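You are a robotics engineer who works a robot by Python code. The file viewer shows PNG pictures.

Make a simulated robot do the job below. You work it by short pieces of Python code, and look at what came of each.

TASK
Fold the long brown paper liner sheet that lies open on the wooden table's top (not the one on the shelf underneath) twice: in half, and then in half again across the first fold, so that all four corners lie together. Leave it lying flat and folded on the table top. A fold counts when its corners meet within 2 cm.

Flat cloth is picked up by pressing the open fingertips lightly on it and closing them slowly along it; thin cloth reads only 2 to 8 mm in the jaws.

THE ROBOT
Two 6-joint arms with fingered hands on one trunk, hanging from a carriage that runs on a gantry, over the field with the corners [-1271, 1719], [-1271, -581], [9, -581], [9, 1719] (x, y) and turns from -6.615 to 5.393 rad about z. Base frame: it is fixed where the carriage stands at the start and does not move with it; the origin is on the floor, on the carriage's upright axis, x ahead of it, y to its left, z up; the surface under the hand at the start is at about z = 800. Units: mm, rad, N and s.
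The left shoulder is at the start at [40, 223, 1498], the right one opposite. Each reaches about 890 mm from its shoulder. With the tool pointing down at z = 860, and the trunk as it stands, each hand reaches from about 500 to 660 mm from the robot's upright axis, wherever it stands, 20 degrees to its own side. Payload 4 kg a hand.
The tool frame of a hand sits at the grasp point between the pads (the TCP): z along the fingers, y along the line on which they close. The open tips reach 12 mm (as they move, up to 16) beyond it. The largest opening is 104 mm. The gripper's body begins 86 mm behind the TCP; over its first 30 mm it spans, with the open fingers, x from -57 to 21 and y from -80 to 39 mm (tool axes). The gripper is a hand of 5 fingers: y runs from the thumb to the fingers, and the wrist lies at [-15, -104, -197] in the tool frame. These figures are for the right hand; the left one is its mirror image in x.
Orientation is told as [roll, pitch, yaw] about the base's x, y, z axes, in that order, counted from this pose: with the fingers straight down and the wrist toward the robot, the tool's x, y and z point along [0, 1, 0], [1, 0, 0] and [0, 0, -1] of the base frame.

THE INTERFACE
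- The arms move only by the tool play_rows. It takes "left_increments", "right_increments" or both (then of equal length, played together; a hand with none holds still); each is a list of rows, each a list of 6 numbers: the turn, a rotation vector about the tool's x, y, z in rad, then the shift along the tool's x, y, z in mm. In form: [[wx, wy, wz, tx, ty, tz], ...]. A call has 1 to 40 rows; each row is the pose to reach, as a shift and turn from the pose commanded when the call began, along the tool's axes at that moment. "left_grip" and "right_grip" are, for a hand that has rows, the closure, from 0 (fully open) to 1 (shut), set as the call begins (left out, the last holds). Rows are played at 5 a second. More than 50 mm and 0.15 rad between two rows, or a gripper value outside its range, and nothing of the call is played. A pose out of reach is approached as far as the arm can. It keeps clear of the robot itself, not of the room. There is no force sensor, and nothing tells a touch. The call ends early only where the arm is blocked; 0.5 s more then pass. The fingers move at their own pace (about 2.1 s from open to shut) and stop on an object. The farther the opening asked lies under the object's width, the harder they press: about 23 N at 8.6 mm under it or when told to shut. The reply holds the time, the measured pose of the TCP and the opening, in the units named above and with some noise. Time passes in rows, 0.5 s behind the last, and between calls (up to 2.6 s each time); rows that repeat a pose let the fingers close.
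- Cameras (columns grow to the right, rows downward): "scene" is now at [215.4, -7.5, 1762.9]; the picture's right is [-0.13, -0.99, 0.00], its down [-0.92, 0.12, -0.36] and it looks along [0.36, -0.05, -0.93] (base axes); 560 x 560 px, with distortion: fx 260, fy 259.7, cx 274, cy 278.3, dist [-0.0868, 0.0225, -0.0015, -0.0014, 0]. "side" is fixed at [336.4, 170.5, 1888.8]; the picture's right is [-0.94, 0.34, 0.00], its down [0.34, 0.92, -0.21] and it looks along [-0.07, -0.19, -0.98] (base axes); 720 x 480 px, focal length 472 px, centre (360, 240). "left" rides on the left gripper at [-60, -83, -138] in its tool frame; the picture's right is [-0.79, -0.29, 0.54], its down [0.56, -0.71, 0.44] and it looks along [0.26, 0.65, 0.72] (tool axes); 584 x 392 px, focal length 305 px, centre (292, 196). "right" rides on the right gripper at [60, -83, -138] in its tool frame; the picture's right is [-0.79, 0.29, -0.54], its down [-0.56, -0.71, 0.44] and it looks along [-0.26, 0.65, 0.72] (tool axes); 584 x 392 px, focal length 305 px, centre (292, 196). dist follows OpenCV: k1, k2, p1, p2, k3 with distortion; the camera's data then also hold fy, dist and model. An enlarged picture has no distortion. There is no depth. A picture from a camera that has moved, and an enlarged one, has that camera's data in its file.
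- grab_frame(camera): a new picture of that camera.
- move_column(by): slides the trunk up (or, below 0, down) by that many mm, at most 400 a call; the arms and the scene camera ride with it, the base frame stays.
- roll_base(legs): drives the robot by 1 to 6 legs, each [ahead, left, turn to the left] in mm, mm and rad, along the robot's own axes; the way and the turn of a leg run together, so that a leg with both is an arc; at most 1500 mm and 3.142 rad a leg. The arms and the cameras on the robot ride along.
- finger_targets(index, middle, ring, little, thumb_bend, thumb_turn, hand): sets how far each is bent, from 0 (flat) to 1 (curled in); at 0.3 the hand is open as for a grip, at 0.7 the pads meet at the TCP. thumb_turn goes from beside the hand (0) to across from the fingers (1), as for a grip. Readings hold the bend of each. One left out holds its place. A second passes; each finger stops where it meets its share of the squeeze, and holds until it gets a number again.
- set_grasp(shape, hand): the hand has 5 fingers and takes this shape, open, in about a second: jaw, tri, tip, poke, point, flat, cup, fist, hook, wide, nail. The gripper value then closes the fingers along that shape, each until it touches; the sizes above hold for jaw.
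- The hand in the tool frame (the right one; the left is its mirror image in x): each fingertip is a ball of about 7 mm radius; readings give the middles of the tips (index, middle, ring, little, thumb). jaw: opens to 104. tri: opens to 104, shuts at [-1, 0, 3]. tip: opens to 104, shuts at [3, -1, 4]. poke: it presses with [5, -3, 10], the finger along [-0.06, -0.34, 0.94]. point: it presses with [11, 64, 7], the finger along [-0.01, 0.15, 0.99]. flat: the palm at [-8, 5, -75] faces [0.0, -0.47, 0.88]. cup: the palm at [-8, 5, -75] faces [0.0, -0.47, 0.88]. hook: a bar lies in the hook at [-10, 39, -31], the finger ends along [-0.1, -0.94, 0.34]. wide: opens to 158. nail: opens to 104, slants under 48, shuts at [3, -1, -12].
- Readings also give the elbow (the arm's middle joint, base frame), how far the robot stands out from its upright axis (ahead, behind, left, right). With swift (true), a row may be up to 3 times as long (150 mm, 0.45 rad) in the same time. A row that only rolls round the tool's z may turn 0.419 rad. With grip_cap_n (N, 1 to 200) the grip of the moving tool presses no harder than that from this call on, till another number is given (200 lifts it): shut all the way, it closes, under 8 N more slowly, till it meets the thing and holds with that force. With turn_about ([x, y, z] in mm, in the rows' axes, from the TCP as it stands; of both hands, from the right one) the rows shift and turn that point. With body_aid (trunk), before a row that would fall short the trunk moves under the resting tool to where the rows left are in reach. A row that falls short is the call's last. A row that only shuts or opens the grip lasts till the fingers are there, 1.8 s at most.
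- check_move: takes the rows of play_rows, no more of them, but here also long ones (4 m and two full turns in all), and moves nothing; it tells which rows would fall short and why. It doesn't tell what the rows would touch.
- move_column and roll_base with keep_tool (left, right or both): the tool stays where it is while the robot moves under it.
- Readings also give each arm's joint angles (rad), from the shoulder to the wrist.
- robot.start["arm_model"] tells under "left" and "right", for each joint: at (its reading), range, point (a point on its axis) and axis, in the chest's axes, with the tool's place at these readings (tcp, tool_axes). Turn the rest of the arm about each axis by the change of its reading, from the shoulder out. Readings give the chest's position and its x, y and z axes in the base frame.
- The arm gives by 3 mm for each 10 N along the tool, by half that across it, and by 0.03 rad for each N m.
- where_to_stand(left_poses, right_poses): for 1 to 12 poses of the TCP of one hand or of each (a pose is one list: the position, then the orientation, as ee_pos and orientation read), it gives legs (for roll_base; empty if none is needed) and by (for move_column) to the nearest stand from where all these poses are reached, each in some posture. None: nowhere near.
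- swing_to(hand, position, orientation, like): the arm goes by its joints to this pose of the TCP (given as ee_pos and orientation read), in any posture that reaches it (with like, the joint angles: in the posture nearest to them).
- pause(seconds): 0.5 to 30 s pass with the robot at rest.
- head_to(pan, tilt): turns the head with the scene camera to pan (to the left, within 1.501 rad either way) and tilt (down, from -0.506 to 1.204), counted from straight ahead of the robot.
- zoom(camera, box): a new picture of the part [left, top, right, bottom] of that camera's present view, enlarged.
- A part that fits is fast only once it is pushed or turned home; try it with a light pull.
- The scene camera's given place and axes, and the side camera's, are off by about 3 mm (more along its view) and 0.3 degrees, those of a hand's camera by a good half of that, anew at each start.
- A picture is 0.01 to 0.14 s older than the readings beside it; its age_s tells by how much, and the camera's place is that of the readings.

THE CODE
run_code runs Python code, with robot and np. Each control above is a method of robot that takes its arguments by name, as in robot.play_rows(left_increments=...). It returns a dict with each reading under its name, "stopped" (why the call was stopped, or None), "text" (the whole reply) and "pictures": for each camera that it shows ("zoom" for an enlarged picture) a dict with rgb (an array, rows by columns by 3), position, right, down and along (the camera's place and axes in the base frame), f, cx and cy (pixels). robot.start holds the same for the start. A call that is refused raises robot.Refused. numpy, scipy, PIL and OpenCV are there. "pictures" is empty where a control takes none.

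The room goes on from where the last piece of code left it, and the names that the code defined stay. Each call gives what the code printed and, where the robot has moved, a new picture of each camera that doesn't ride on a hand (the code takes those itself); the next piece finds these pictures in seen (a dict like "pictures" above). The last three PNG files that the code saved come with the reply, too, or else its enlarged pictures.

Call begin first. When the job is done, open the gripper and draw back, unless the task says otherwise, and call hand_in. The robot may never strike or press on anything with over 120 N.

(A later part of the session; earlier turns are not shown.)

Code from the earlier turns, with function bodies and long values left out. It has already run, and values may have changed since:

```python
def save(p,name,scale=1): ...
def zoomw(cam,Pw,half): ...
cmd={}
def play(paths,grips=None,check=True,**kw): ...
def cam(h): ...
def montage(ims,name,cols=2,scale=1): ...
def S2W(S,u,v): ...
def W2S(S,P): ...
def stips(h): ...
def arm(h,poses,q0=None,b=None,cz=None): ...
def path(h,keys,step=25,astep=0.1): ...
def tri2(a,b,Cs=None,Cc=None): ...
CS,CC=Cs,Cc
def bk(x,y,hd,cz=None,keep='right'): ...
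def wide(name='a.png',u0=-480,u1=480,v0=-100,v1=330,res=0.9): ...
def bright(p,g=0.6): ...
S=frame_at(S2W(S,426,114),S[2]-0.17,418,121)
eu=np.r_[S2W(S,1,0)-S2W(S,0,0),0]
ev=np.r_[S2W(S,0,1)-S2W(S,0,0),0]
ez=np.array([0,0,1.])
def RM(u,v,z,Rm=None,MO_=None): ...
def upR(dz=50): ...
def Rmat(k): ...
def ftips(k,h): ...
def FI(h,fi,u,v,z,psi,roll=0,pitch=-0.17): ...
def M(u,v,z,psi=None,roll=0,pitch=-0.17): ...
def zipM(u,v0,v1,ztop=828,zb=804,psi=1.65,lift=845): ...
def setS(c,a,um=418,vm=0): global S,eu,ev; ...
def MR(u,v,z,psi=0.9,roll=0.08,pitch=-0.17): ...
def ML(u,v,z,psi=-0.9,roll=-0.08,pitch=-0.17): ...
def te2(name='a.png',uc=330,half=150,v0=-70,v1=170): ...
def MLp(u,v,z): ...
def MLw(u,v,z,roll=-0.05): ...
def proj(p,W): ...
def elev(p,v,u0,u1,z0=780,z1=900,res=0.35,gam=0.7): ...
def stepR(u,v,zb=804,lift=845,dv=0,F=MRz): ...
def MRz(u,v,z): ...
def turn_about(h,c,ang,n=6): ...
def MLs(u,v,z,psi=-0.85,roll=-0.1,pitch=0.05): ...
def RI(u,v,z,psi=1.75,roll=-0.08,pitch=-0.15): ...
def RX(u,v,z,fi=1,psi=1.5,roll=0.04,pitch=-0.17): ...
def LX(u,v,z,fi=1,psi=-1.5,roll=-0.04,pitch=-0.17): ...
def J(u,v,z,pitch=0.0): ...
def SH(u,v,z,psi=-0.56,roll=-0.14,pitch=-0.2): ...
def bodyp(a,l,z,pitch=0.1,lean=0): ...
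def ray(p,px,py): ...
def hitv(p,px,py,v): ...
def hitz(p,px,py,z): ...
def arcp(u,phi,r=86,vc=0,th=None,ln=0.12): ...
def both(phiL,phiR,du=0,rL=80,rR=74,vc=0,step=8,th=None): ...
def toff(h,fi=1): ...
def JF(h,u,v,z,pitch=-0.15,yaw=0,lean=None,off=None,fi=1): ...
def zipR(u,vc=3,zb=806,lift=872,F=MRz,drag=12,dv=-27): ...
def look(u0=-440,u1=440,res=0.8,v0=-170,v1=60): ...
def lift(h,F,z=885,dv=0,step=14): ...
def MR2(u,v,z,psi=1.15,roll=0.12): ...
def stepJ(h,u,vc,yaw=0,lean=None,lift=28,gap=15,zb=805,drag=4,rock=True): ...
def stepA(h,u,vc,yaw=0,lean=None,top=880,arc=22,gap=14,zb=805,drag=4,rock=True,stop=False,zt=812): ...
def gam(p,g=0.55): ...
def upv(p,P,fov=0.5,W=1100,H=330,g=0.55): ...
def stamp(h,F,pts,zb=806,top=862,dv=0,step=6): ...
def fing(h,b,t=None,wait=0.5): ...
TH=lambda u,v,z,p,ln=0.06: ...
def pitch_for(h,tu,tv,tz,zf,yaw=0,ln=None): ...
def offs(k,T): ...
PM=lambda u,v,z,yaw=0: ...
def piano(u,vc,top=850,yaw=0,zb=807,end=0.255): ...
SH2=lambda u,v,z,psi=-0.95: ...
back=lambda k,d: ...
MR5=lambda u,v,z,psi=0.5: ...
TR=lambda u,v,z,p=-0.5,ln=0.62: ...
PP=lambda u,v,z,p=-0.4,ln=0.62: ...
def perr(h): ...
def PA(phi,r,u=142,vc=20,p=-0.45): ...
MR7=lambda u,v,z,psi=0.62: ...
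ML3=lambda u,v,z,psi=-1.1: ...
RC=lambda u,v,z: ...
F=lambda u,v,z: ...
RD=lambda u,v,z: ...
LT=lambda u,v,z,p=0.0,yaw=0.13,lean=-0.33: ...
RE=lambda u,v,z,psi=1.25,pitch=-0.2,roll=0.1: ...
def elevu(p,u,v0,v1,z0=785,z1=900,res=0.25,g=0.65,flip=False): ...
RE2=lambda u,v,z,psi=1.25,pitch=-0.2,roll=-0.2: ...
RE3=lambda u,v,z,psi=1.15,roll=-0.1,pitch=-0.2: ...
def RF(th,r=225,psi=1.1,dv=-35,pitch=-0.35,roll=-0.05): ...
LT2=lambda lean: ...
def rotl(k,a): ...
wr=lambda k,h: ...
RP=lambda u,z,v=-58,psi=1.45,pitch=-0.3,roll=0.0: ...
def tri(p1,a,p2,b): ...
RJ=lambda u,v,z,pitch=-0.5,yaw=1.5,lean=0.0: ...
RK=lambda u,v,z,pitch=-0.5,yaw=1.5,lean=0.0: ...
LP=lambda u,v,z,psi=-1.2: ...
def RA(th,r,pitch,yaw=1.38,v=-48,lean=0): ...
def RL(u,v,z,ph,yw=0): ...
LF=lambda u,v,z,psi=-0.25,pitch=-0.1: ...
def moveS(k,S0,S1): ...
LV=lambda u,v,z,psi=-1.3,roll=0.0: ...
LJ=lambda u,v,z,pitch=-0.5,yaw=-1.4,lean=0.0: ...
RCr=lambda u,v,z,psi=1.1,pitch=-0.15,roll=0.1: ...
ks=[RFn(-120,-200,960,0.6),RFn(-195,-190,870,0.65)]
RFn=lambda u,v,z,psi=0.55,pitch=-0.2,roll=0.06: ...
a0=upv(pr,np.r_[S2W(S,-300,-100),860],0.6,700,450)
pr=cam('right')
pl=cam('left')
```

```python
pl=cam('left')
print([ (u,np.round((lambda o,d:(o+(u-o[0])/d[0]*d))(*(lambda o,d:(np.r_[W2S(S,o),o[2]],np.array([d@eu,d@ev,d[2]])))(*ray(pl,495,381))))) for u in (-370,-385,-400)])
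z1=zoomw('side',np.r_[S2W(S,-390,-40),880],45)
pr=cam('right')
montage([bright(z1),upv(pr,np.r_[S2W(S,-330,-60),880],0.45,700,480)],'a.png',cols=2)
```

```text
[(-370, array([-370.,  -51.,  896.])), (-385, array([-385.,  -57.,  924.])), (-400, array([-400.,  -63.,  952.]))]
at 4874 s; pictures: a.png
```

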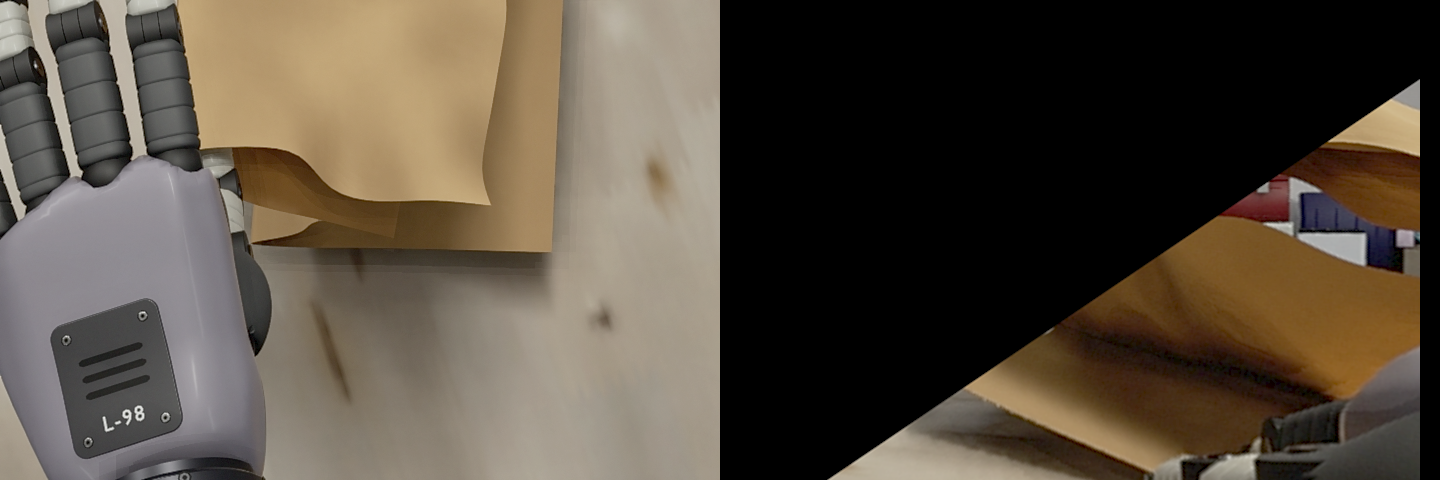

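```python
ks=[LJ(-333,0,1015,-0.5,-1.3),LJ(-328,55,1018,-0.5,-1.4)]
print(arm('left',ks).round(2))
play({'left':path('left',ks,step=7)})
pr=cam('right'); pl=cam('left')
z1=zoomw('side',np.r_[S2W(S,-380,0),900],55)
montage([bright(z1),bright(pl)],'a.png',cols=2)
wide('w.png',-500,80,-180,150,res=0.8)
```

```text
[[ 0.    0.41  0.27  0.51 -0.13  0.    1.51  0.93 -1.5  -1.04]
 [ 0.    0.27  0.31  0.77 -0.09  0.    1.08  1.02 -1.47 -1.22]]
at 4877 s; pictures: scene, side, a.png, w.png
```

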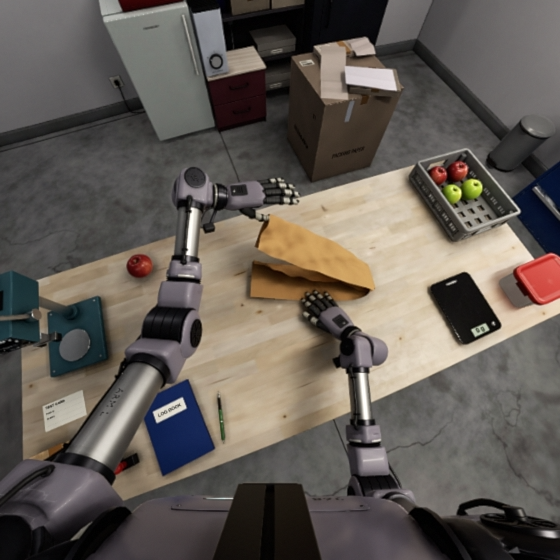

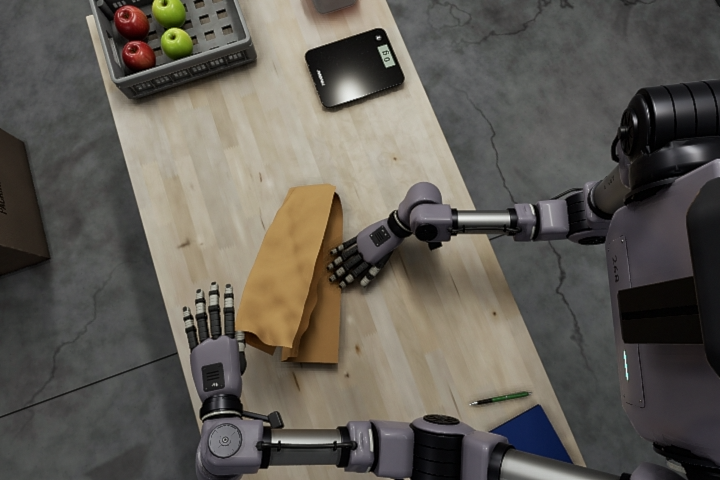

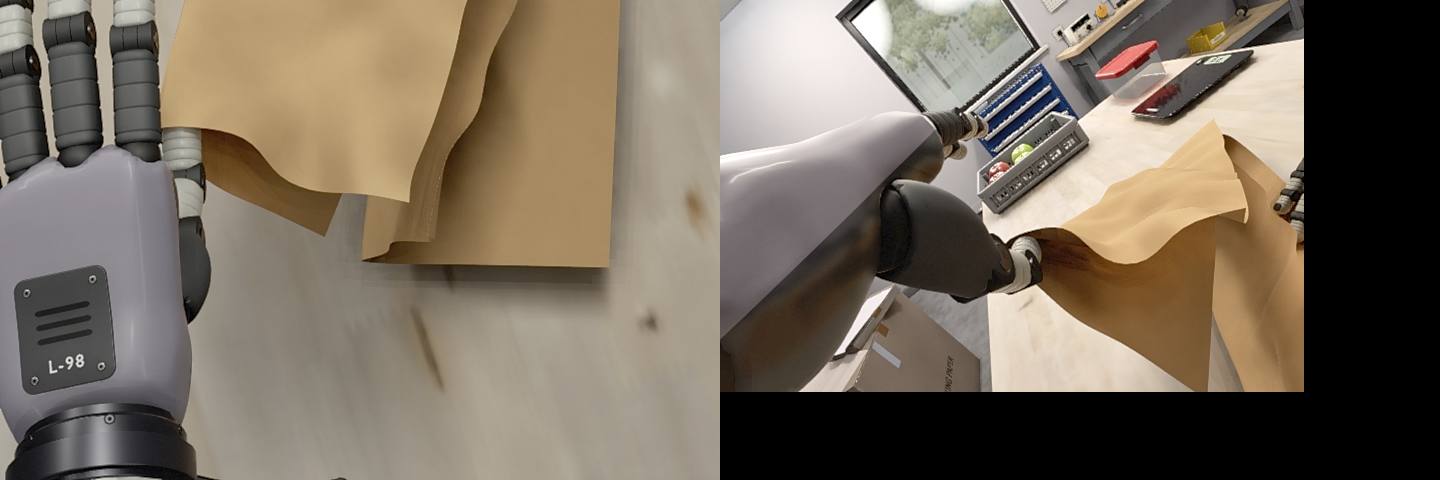

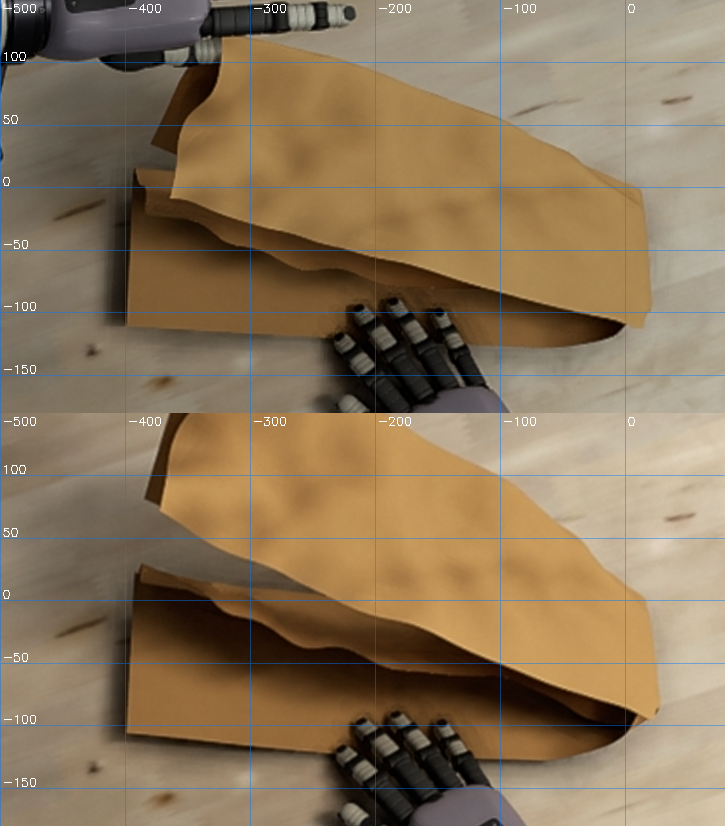

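```python
play({'left':path('left',[LJ(-342,48,975,-0.5,-1.4),LJ(-356,24,935,-0.5,-1.38)],step=7)})
pl=cam('left'); a1=bright(pl)
wide('w0.png',-500,80,-180,150,res=1.0)
play({'left':path('left',[LJ(-366,6,895,-0.5,-1.36),LJ(-371,0,865,-0.5,-1.35)],step=7)})
pl=cam('left'); montage([a1,bright(pl),elevu(pl,-398,-160,40,res=0.35,z1=920)],'a.png',cols=3)
wide('w.png',-500,80,-180,110,res=0.8)
```

```text
at 4884 s; pictures: scene, side, w0.png, a.png, w.png
```

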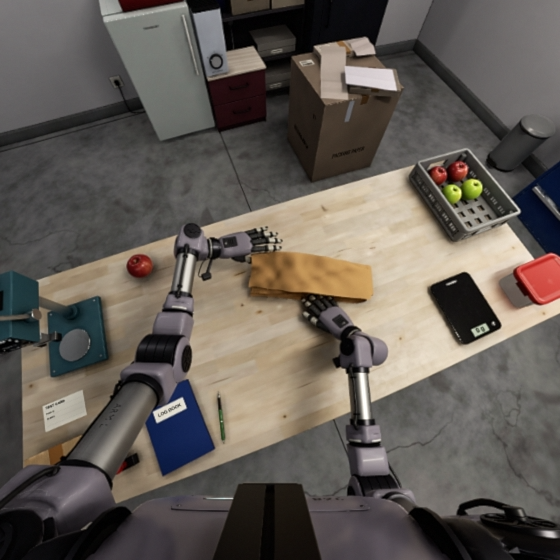

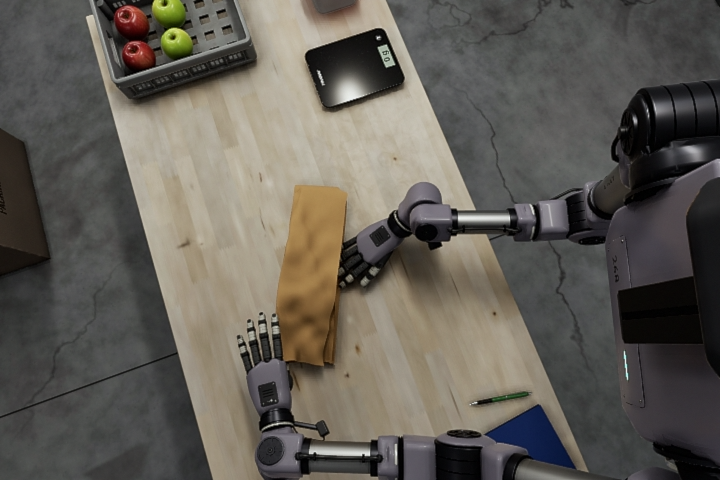

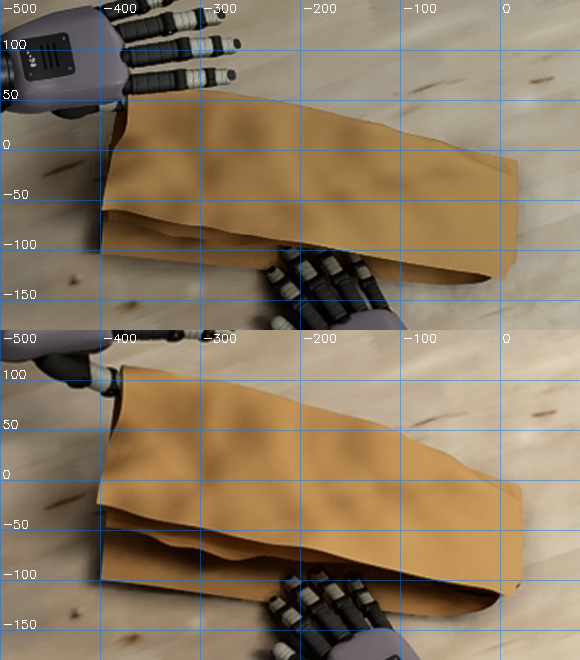

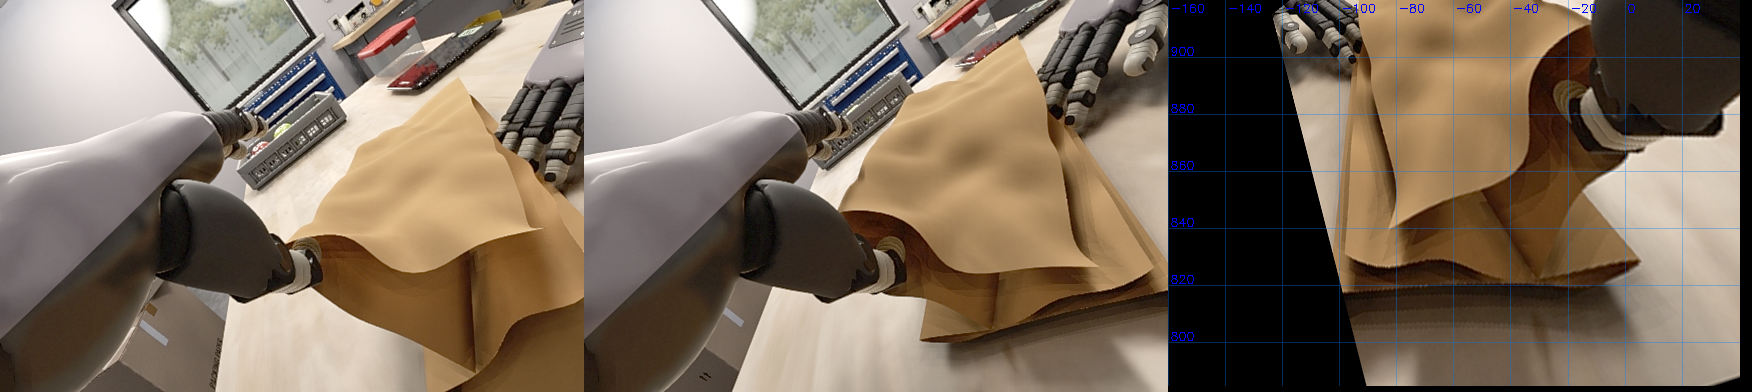

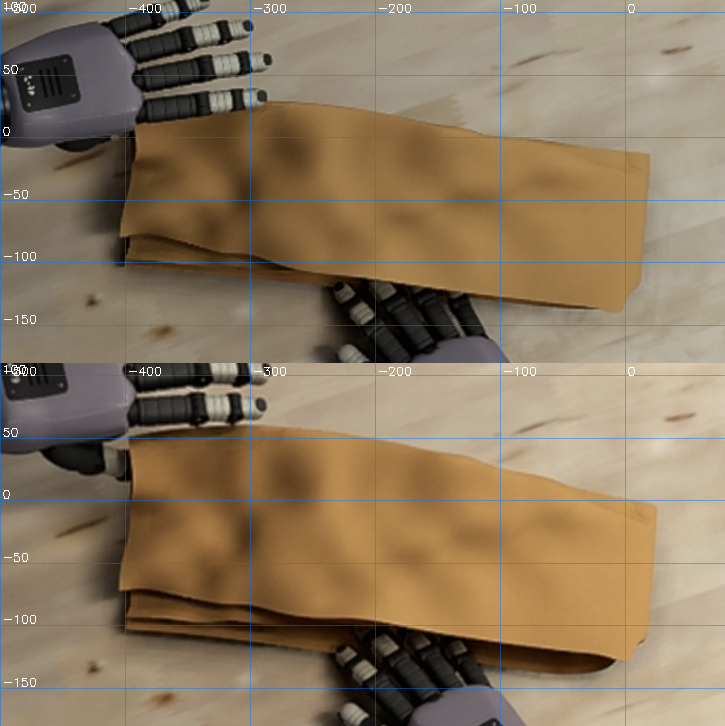

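```python
print(arm('left',[LJ(-368,38,842,-0.5,-1.4)]).round(2))
ims=[]
play({'left':path('left',[LJ(-369,20,858,-0.5,-1.38),LJ(-368,36,840,-0.5,-1.4)],step=6)})
ims.append(elevu(cam('left'),-396,-140,70,res=0.35,z1=900))
play({'left':path('left',[LJ(-370,20,833,-0.5,-1.38),LJ(-372,4,830,-0.5,-1.36)],step=5)})
ims.append(elevu(cam('left'),-396,-140,70,res=0.35,z1=900))
montage(ims,'a.png',cols=2)
wide('w.png',-500,80,-180,110,res=0.8)
```

```text
[[ 0.09  0.1   0.3   0.88 -0.    0.    0.33  1.21 -1.23 -1.82]]
Traceback (most recent call last):
  File "code700", line 4, in <module>
    play({'left':path('left',[LJ(-369,20,858,-0.5,-1.38),LJ(-368,36,840,-0.5,-1.4)],step=6)})
    ~~~~^^^^^^^^^^^^^^^^^^^^^^^^^^^^^^^^^^^^^^^^^^^^^^^^^^^^^^^^^^^^^^^^^^^^^^^^^^^^^^^^^^^^^
  File "code9", line 12, in play
    if bad: raise RuntimeError('would fall short: %s'%bad)
            ^^^^^^^^^^^^^^^^^^^^^^^^^^^^^^^^^^^^^^^^^^^^^^
RuntimeError: would fall short: [('left hand would fall short', 'row 6, 7, 8, 9 (row 6: the arm is stretched; short by 7.0 mm and 0.0 rad; the last pose is in reach with the trunk moved by -150.0 mm; with body_aid the robot looks for a place from which the rows are in reach)')]
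at 4884 s; pictures: scene, side
```

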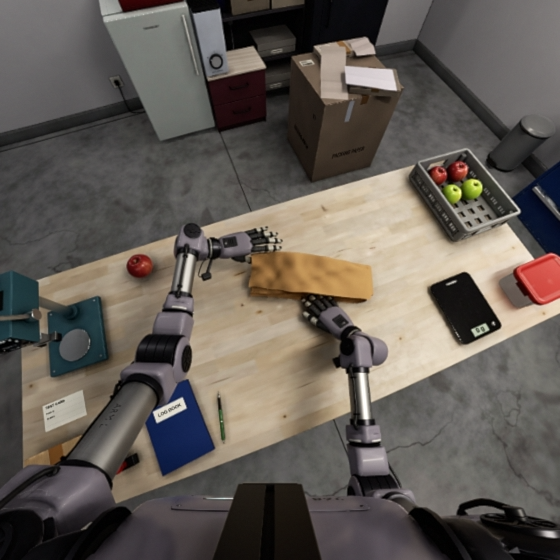

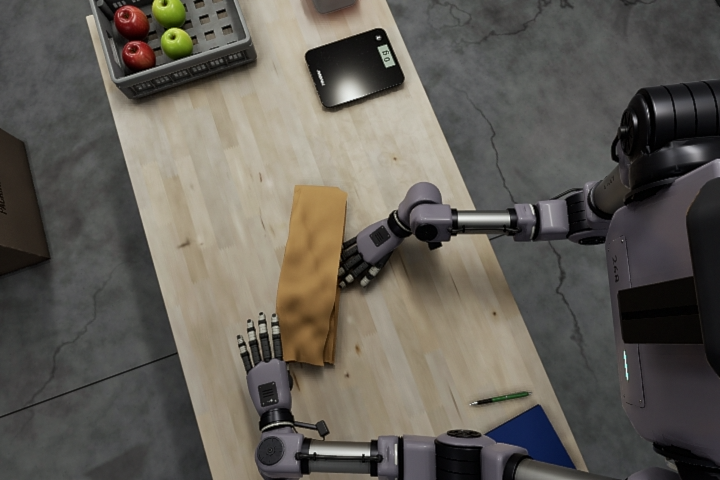

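```python
print(arm('left',[LJ(-367,36,840,-0.5,-1.15),LJ(-372,0,815,-0.5,-1.15)]).round(2))
ims=[]
play({'left':path('left',[LJ(-368,15,860,-0.5,-1.18),LJ(-366,36,840,-0.5,-1.15)],step=6,astep=0.05)})
ims.append(elevu(cam('left'),-396,-140,70,res=0.35,z1=900))
play({'left':path('left',[LJ(-369,20,833,-0.5,-1.15),LJ(-371,4,830,-0.5,-1.15)],step=5)})
ims.append(elevu(cam('left'),-396,-140,70,res=0.35,z1=900))
montage(ims,'a.png',cols=2)
wide('w.png',-500,80,-180,110,res=0.8)
```

```text
[[ 0.    0.15  0.38  0.63 -0.03  0.    0.76  1.16 -1.07 -1.54]
 [ 0.    0.2   0.38  0.49 -0.02  0.    0.91  1.16 -1.08 -1.53]]
at 4889 s; pictures: scene, side, a.png, w.png
```

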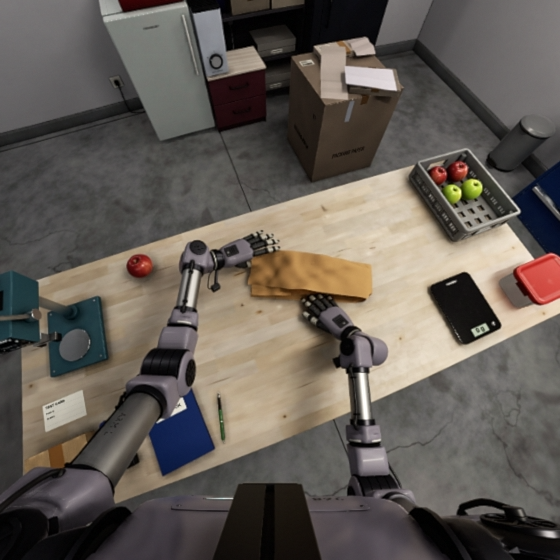

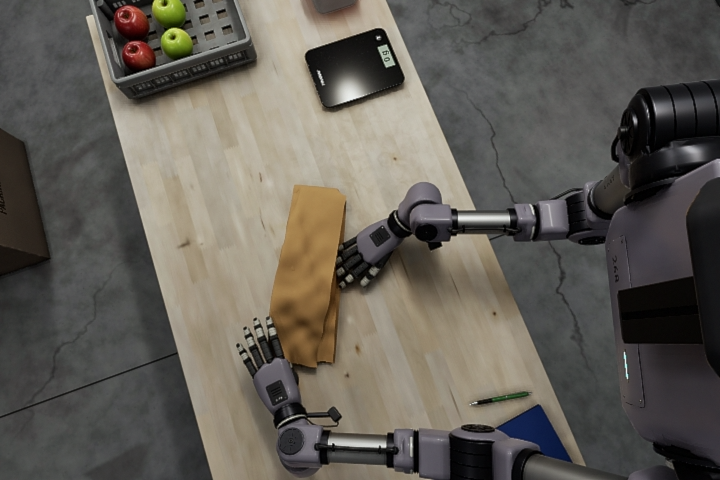

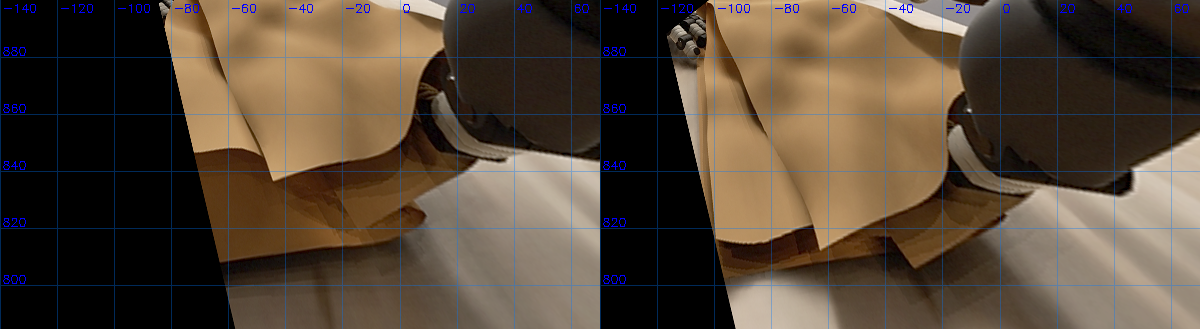

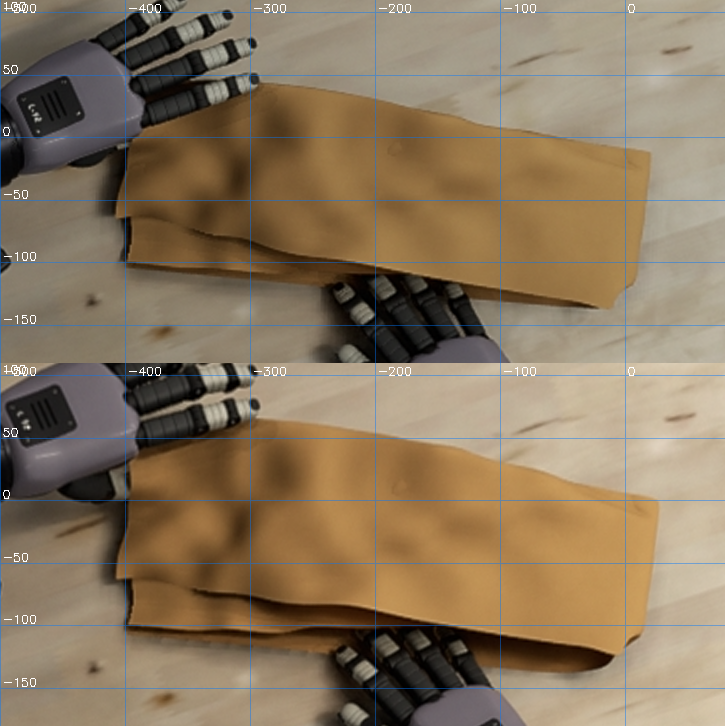

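```python
RG=lambda u,v,z,psi=0.8,pitch=-0.22,roll=0.1: FI('right',1,u,v,z,psi,roll,pitch)
print(arm('right',[RG(-280,-140,828),RG(-285,-92,809)]).round(2))
play({'right':path('right',[RFn(-208,-102,811),RFn(-208,-140,811),RG(-262,-142,828)],step=8)})
pr=cam('right'); a0=upv(pr,np.r_[S2W(S,-320,-95),830],0.45,900,450)
wide('w.png',-500,80,-180,110,res=0.8); save(a0,'a.png')
```

```text
[[ 0.    0.4   0.27 -0.26 -0.13  0.    1.83  0.64 -1.11 -1.  ]
 [ 0.    0.41  0.27 -0.11 -0.13  0.    1.64  0.65 -1.06 -1.02]]
at 4892 s; pictures: scene, side, w.png, a.png
```

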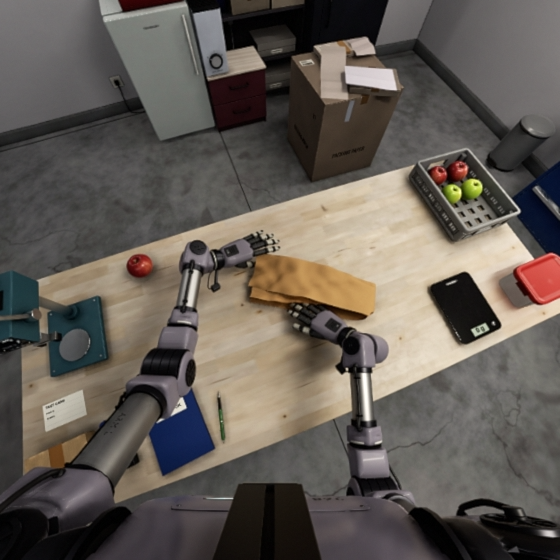

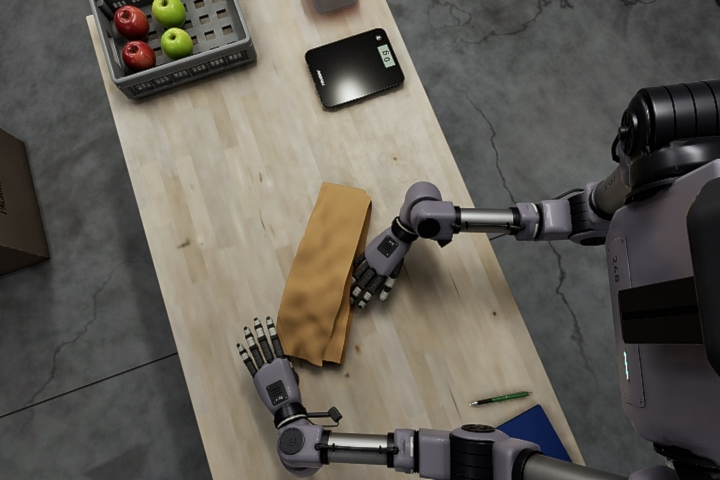

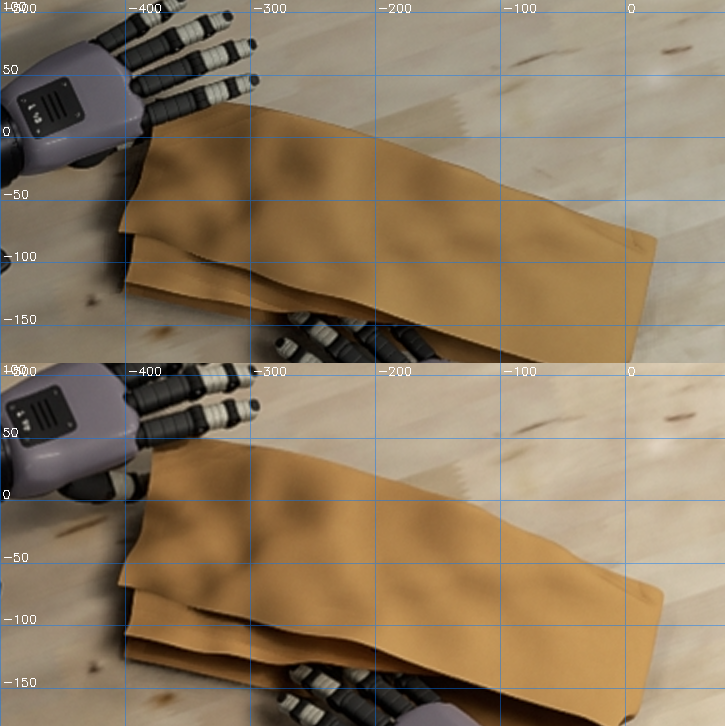

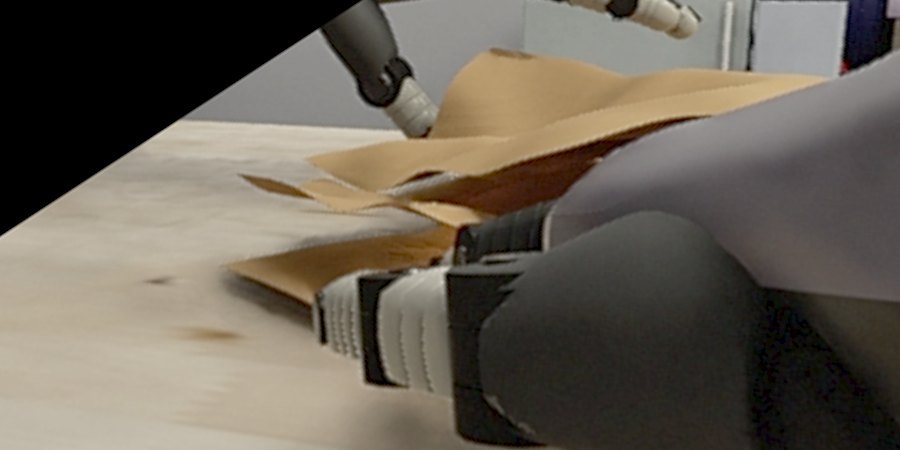

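```python
k=cmd['right']; play({'right':path('right',[(k[0]+ev*8-ez*14,k[1]),(k[0]+ev*8-ez*24,k[1])],step=6)})
setS(S2W(S,19.4,-85.6),S[2]-0.2,0,0); print(S,stips('right'),stips('left'))
LY=lambda u,v,z: LJ(u,v,z,-0.5,-1.0)
ks=[LY(-396,5,870),LY(-385,12,930),LY(-368,22,980),LY(-350,26,1012)]
print(arm('left',ks).round(2))
```

```text
[ 290.587 -204.252   -0.525] [[-270.0, -129.0, 811.0], [-266.0, -102.0, 807.0], [-245.0, -86.0, 807.0], [-211.0, -79.0, 810.0], [-246.0, -173.0, 826.0]] [[-338.0, 46.0, 893.0], [-344.0, 73.0, 888.0], [-365.0, 88.0, 892.0], [-399.0, 95.0, 897.0], [-400.0, 11.0, 832.0]]
[[ 0.    0.3   0.37  0.44 -0.04  0.    1.17  1.07 -1.21 -1.35]
 [ 0.    0.36  0.33  0.43 -0.07  0.    1.36  0.98 -1.3  -1.18]
 [ 0.    0.4   0.27  0.46 -0.13  0.    1.46  0.9  -1.37 -1.07]
 [ 0.    0.41  0.22  0.49 -0.18  0.    1.52  0.83 -1.42 -1.  ]]
at 4894 s; pictures: scene, side
```

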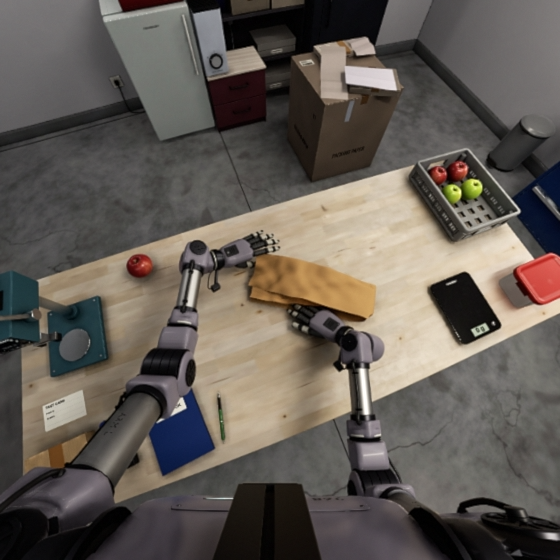

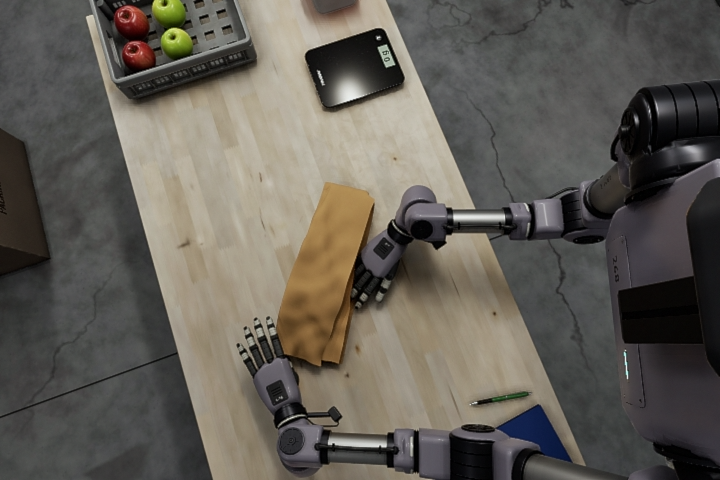

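```python
LY=lambda u,v,z,y=-1.15: LJ(u,v,z,-0.5,y)
a0=bright(cam('left'))
ks=[LY(-392,10,840,-1.05),LY(-376,10,842,-1.15)]; print(arm('left',ks).round(2))
play({'left':path('left',ks,step=5,astep=0.05)})
pl=cam('left'); montage([a0,bright(pl)],'a.png',cols=2)
wide('w.png',-500,80,-180,110,res=0.8)
```

```text
[[ 0.    0.21  0.37  0.54 -0.03  0.    0.92  1.13 -1.19 -1.52]
 [ 0.    0.16  0.35  0.62 -0.05  0.    0.78  1.14 -1.24 -1.61]]
at 4896 s; pictures: scene, side, a.png, w.png
```

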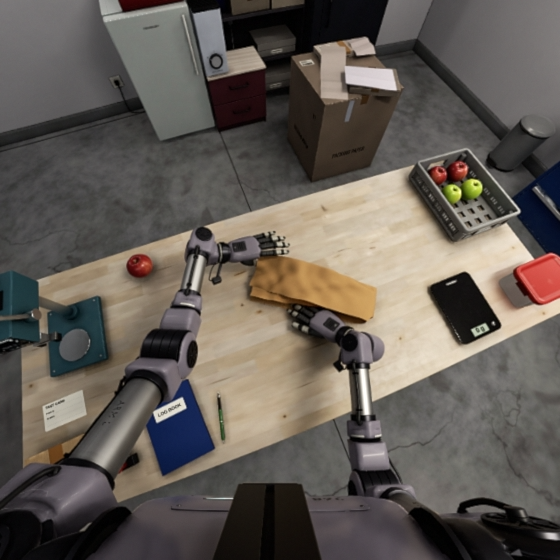

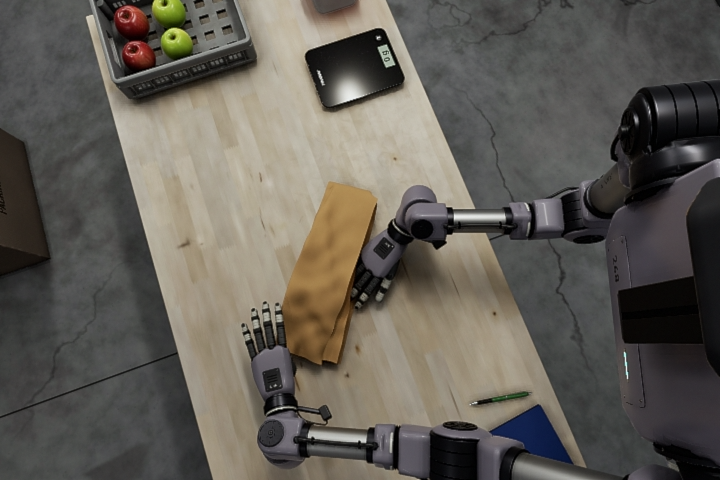

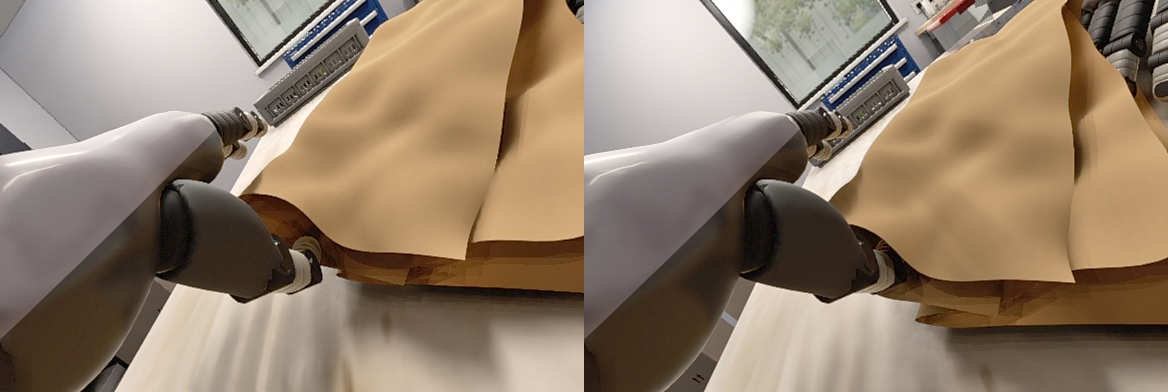

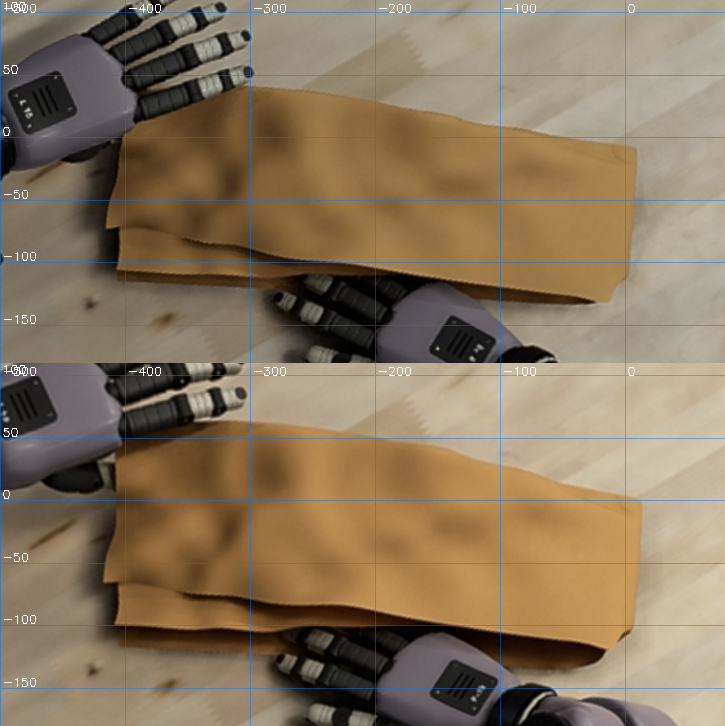

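```python
ks=[LY(-374,12,880),LY(-362,22,940),LY(-348,32,985,-1.2),LY(-335,36,1015,-1.25)]
print(arm('left',ks).round(2))
play({'left':path('left',ks,step=8,astep=0.05)})
wide('w.png',-480,40,-160,130,res=0.6)
```

```text
[[ 0.    0.25  0.34  0.56 -0.06  0.    1.01  1.08 -1.32 -1.45]
 [ 0.    0.32  0.3   0.55 -0.1   0.    1.21  1.01 -1.4  -1.27]
 [ 0.    0.33  0.27  0.61 -0.13  0.    1.24  0.98 -1.48 -1.21]
 [ 0.    0.33  0.24  0.66 -0.16  0.    1.25  0.97 -1.54 -1.18]]
at 4902 s; pictures: scene, side, w.png
```

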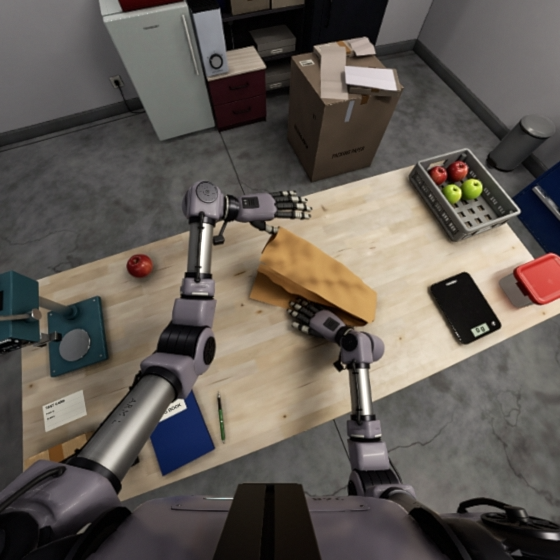

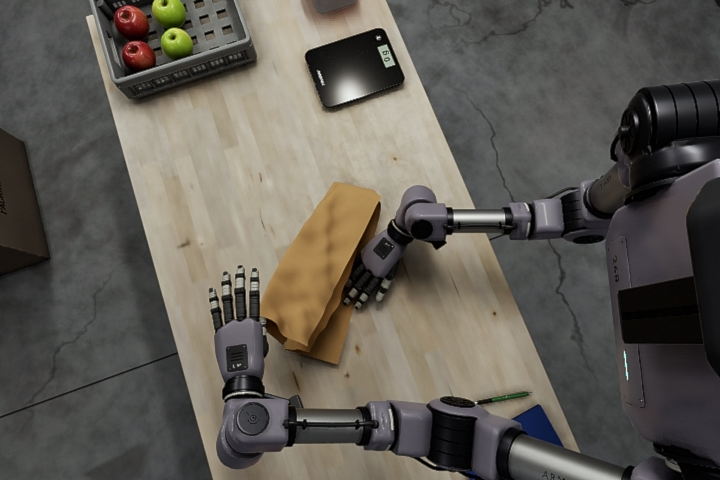

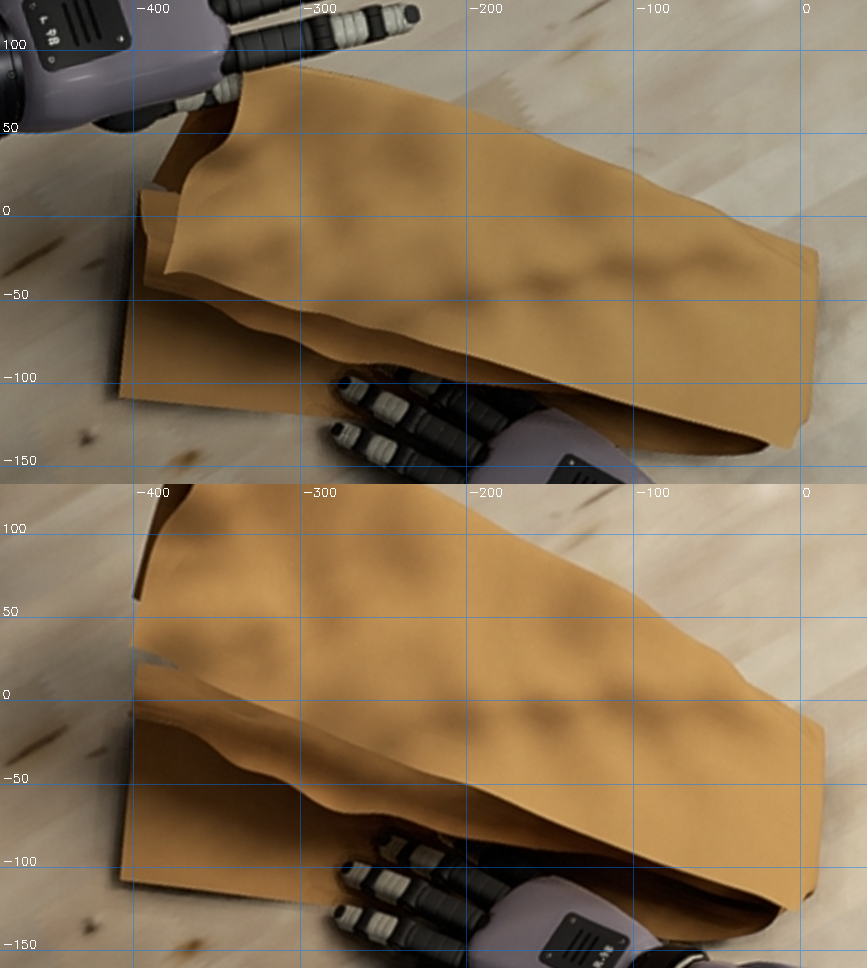

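```python
def camS():
    global CS,CC
    out=[]
    for c in ('side','scene'):
        p=robot.grab_frame(camera=c)['pictures'][c]['position']; out.append(np.r_[W2S(S,p),p[2]])
    CS,CC=out
camS(); print(CS,CC,tri2((-393,-41),(-402,-10)),tri2((-388,21),(-400,61)))
ks=[LY(-340,12,1012,-1.25),LY(-345,0,1005,-1.25)]
print(arm('left',ks).round(2))
play({'left':path('left',ks,step=6,astep=0.05)})
te2('a.png',-360,110,-140,80)
pl=cam('left'); save(bright(pl),'b.png')
```

```text
[-347.244 -148.187 1888.8  ] [-283.194 -342.562 1630.1  ] [-388.1  -50.7  902.     1.3] [-383.3    2.3  921.5    0.5]
[[ 0.    0.38  0.25  0.58 -0.15  0.    1.38  0.97 -1.58 -1.14]
 [ 0.    0.39  0.26  0.54 -0.14  0.    1.43  0.98 -1.59 -1.14]]
at 4905 s; pictures: scene, side, a.png, b.png
```

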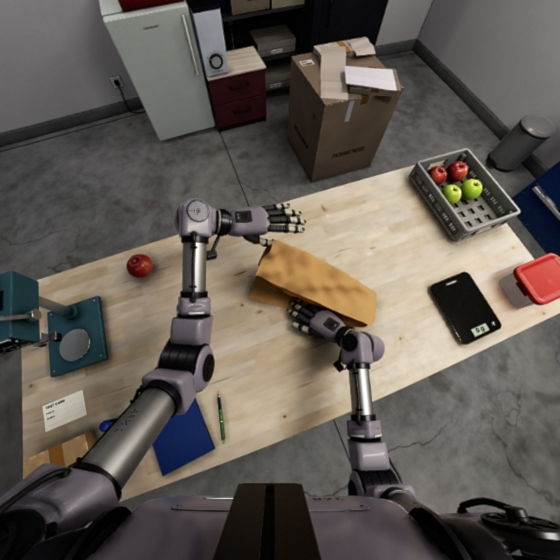

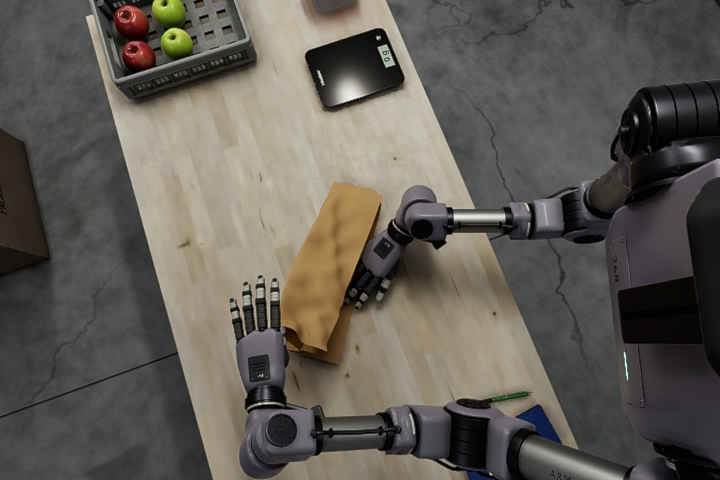

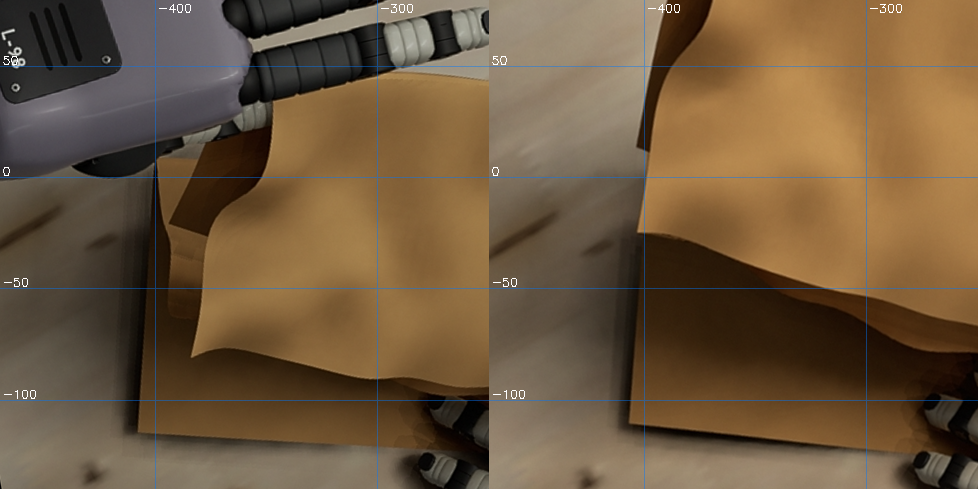

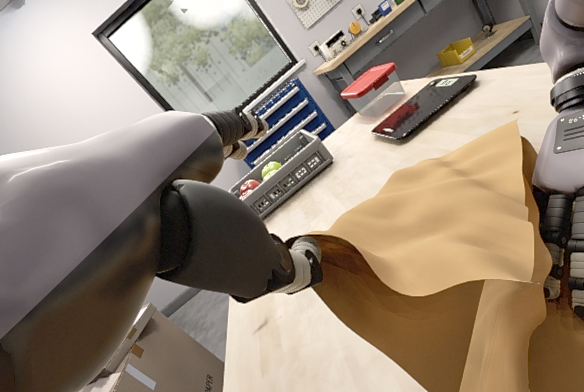

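```python
ks=[LY(-326,-4,1040,-1.25),LY(-324,-28,1042,-1.25)]
print(arm('left',ks).round(2))
play({'left':path('left',ks,step=6,astep=0.05)})
te2('a.png',-340,130,-150,70)
pr=cam('right'); save(upv(pr,np.r_[S2W(S,-330,-70),900],0.55,900,600),'b.png')
```

```text
[[ 0.    0.42  0.2   0.54 -0.2   0.    1.53  0.93 -1.64 -1.05]
 [ 0.    0.43  0.19  0.47 -0.21  0.    1.65  0.92 -1.68 -1.02]]
at 4909 s; pictures: scene, side, a.png, b.png
```

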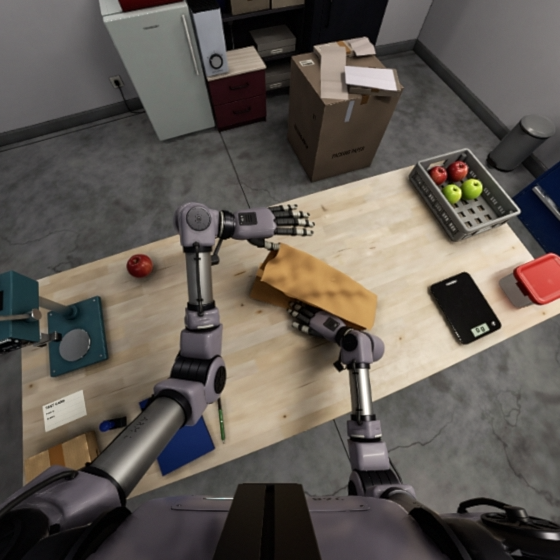

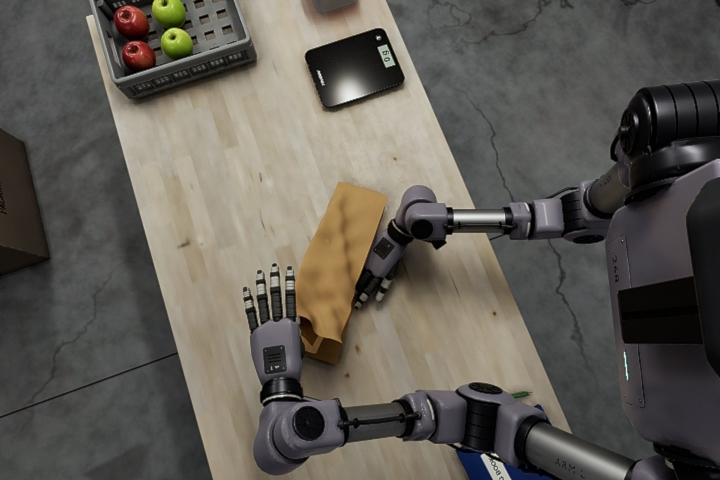

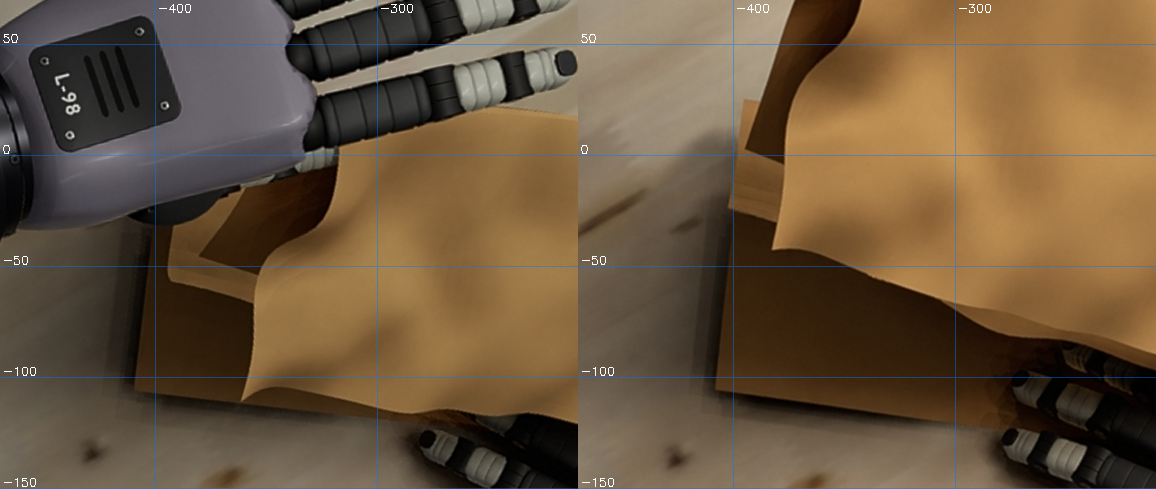

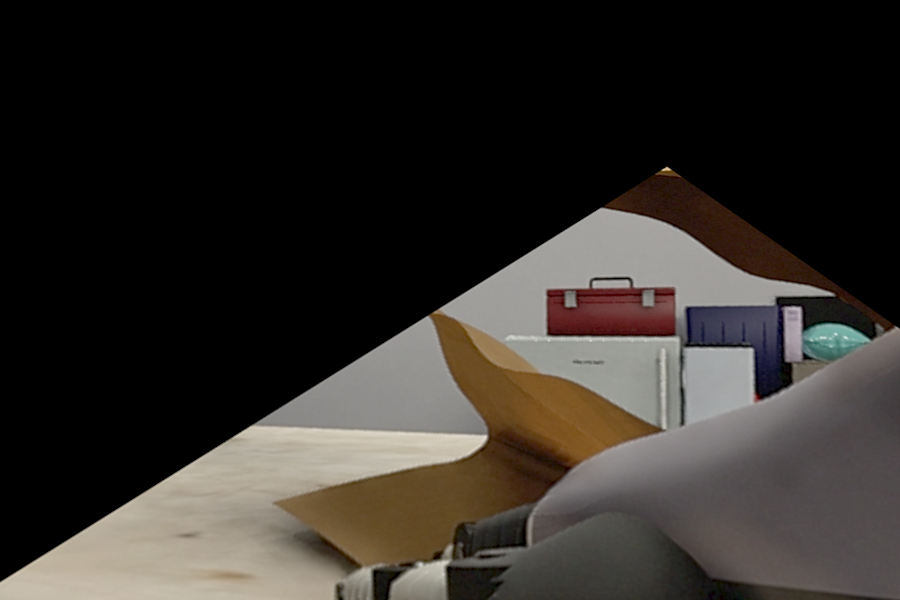

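```python
play({'left':path('left',[LY(-336,-14,1018,-1.25),LY(-350,-12,985,-1.25),LY(-364,-16,945,-1.22)],step=6,astep=0.05)})
te2('a0.png',-340,130,-150,70)
play({'left':path('left',[LY(-374,-12,900,-1.2),LY(-378,-4,860,-1.18)],step=6,astep=0.05)})
pl=cam('left'); montage([bright(pl),elevu(pl,-402,-150,50,res=0.35,z1=910)],'b.png',cols=2)
wide('w.png',-480,40,-180,90,res=0.7)
```

```text
at 4920 s; pictures: scene, side, a0.png, b.png, w.png
```

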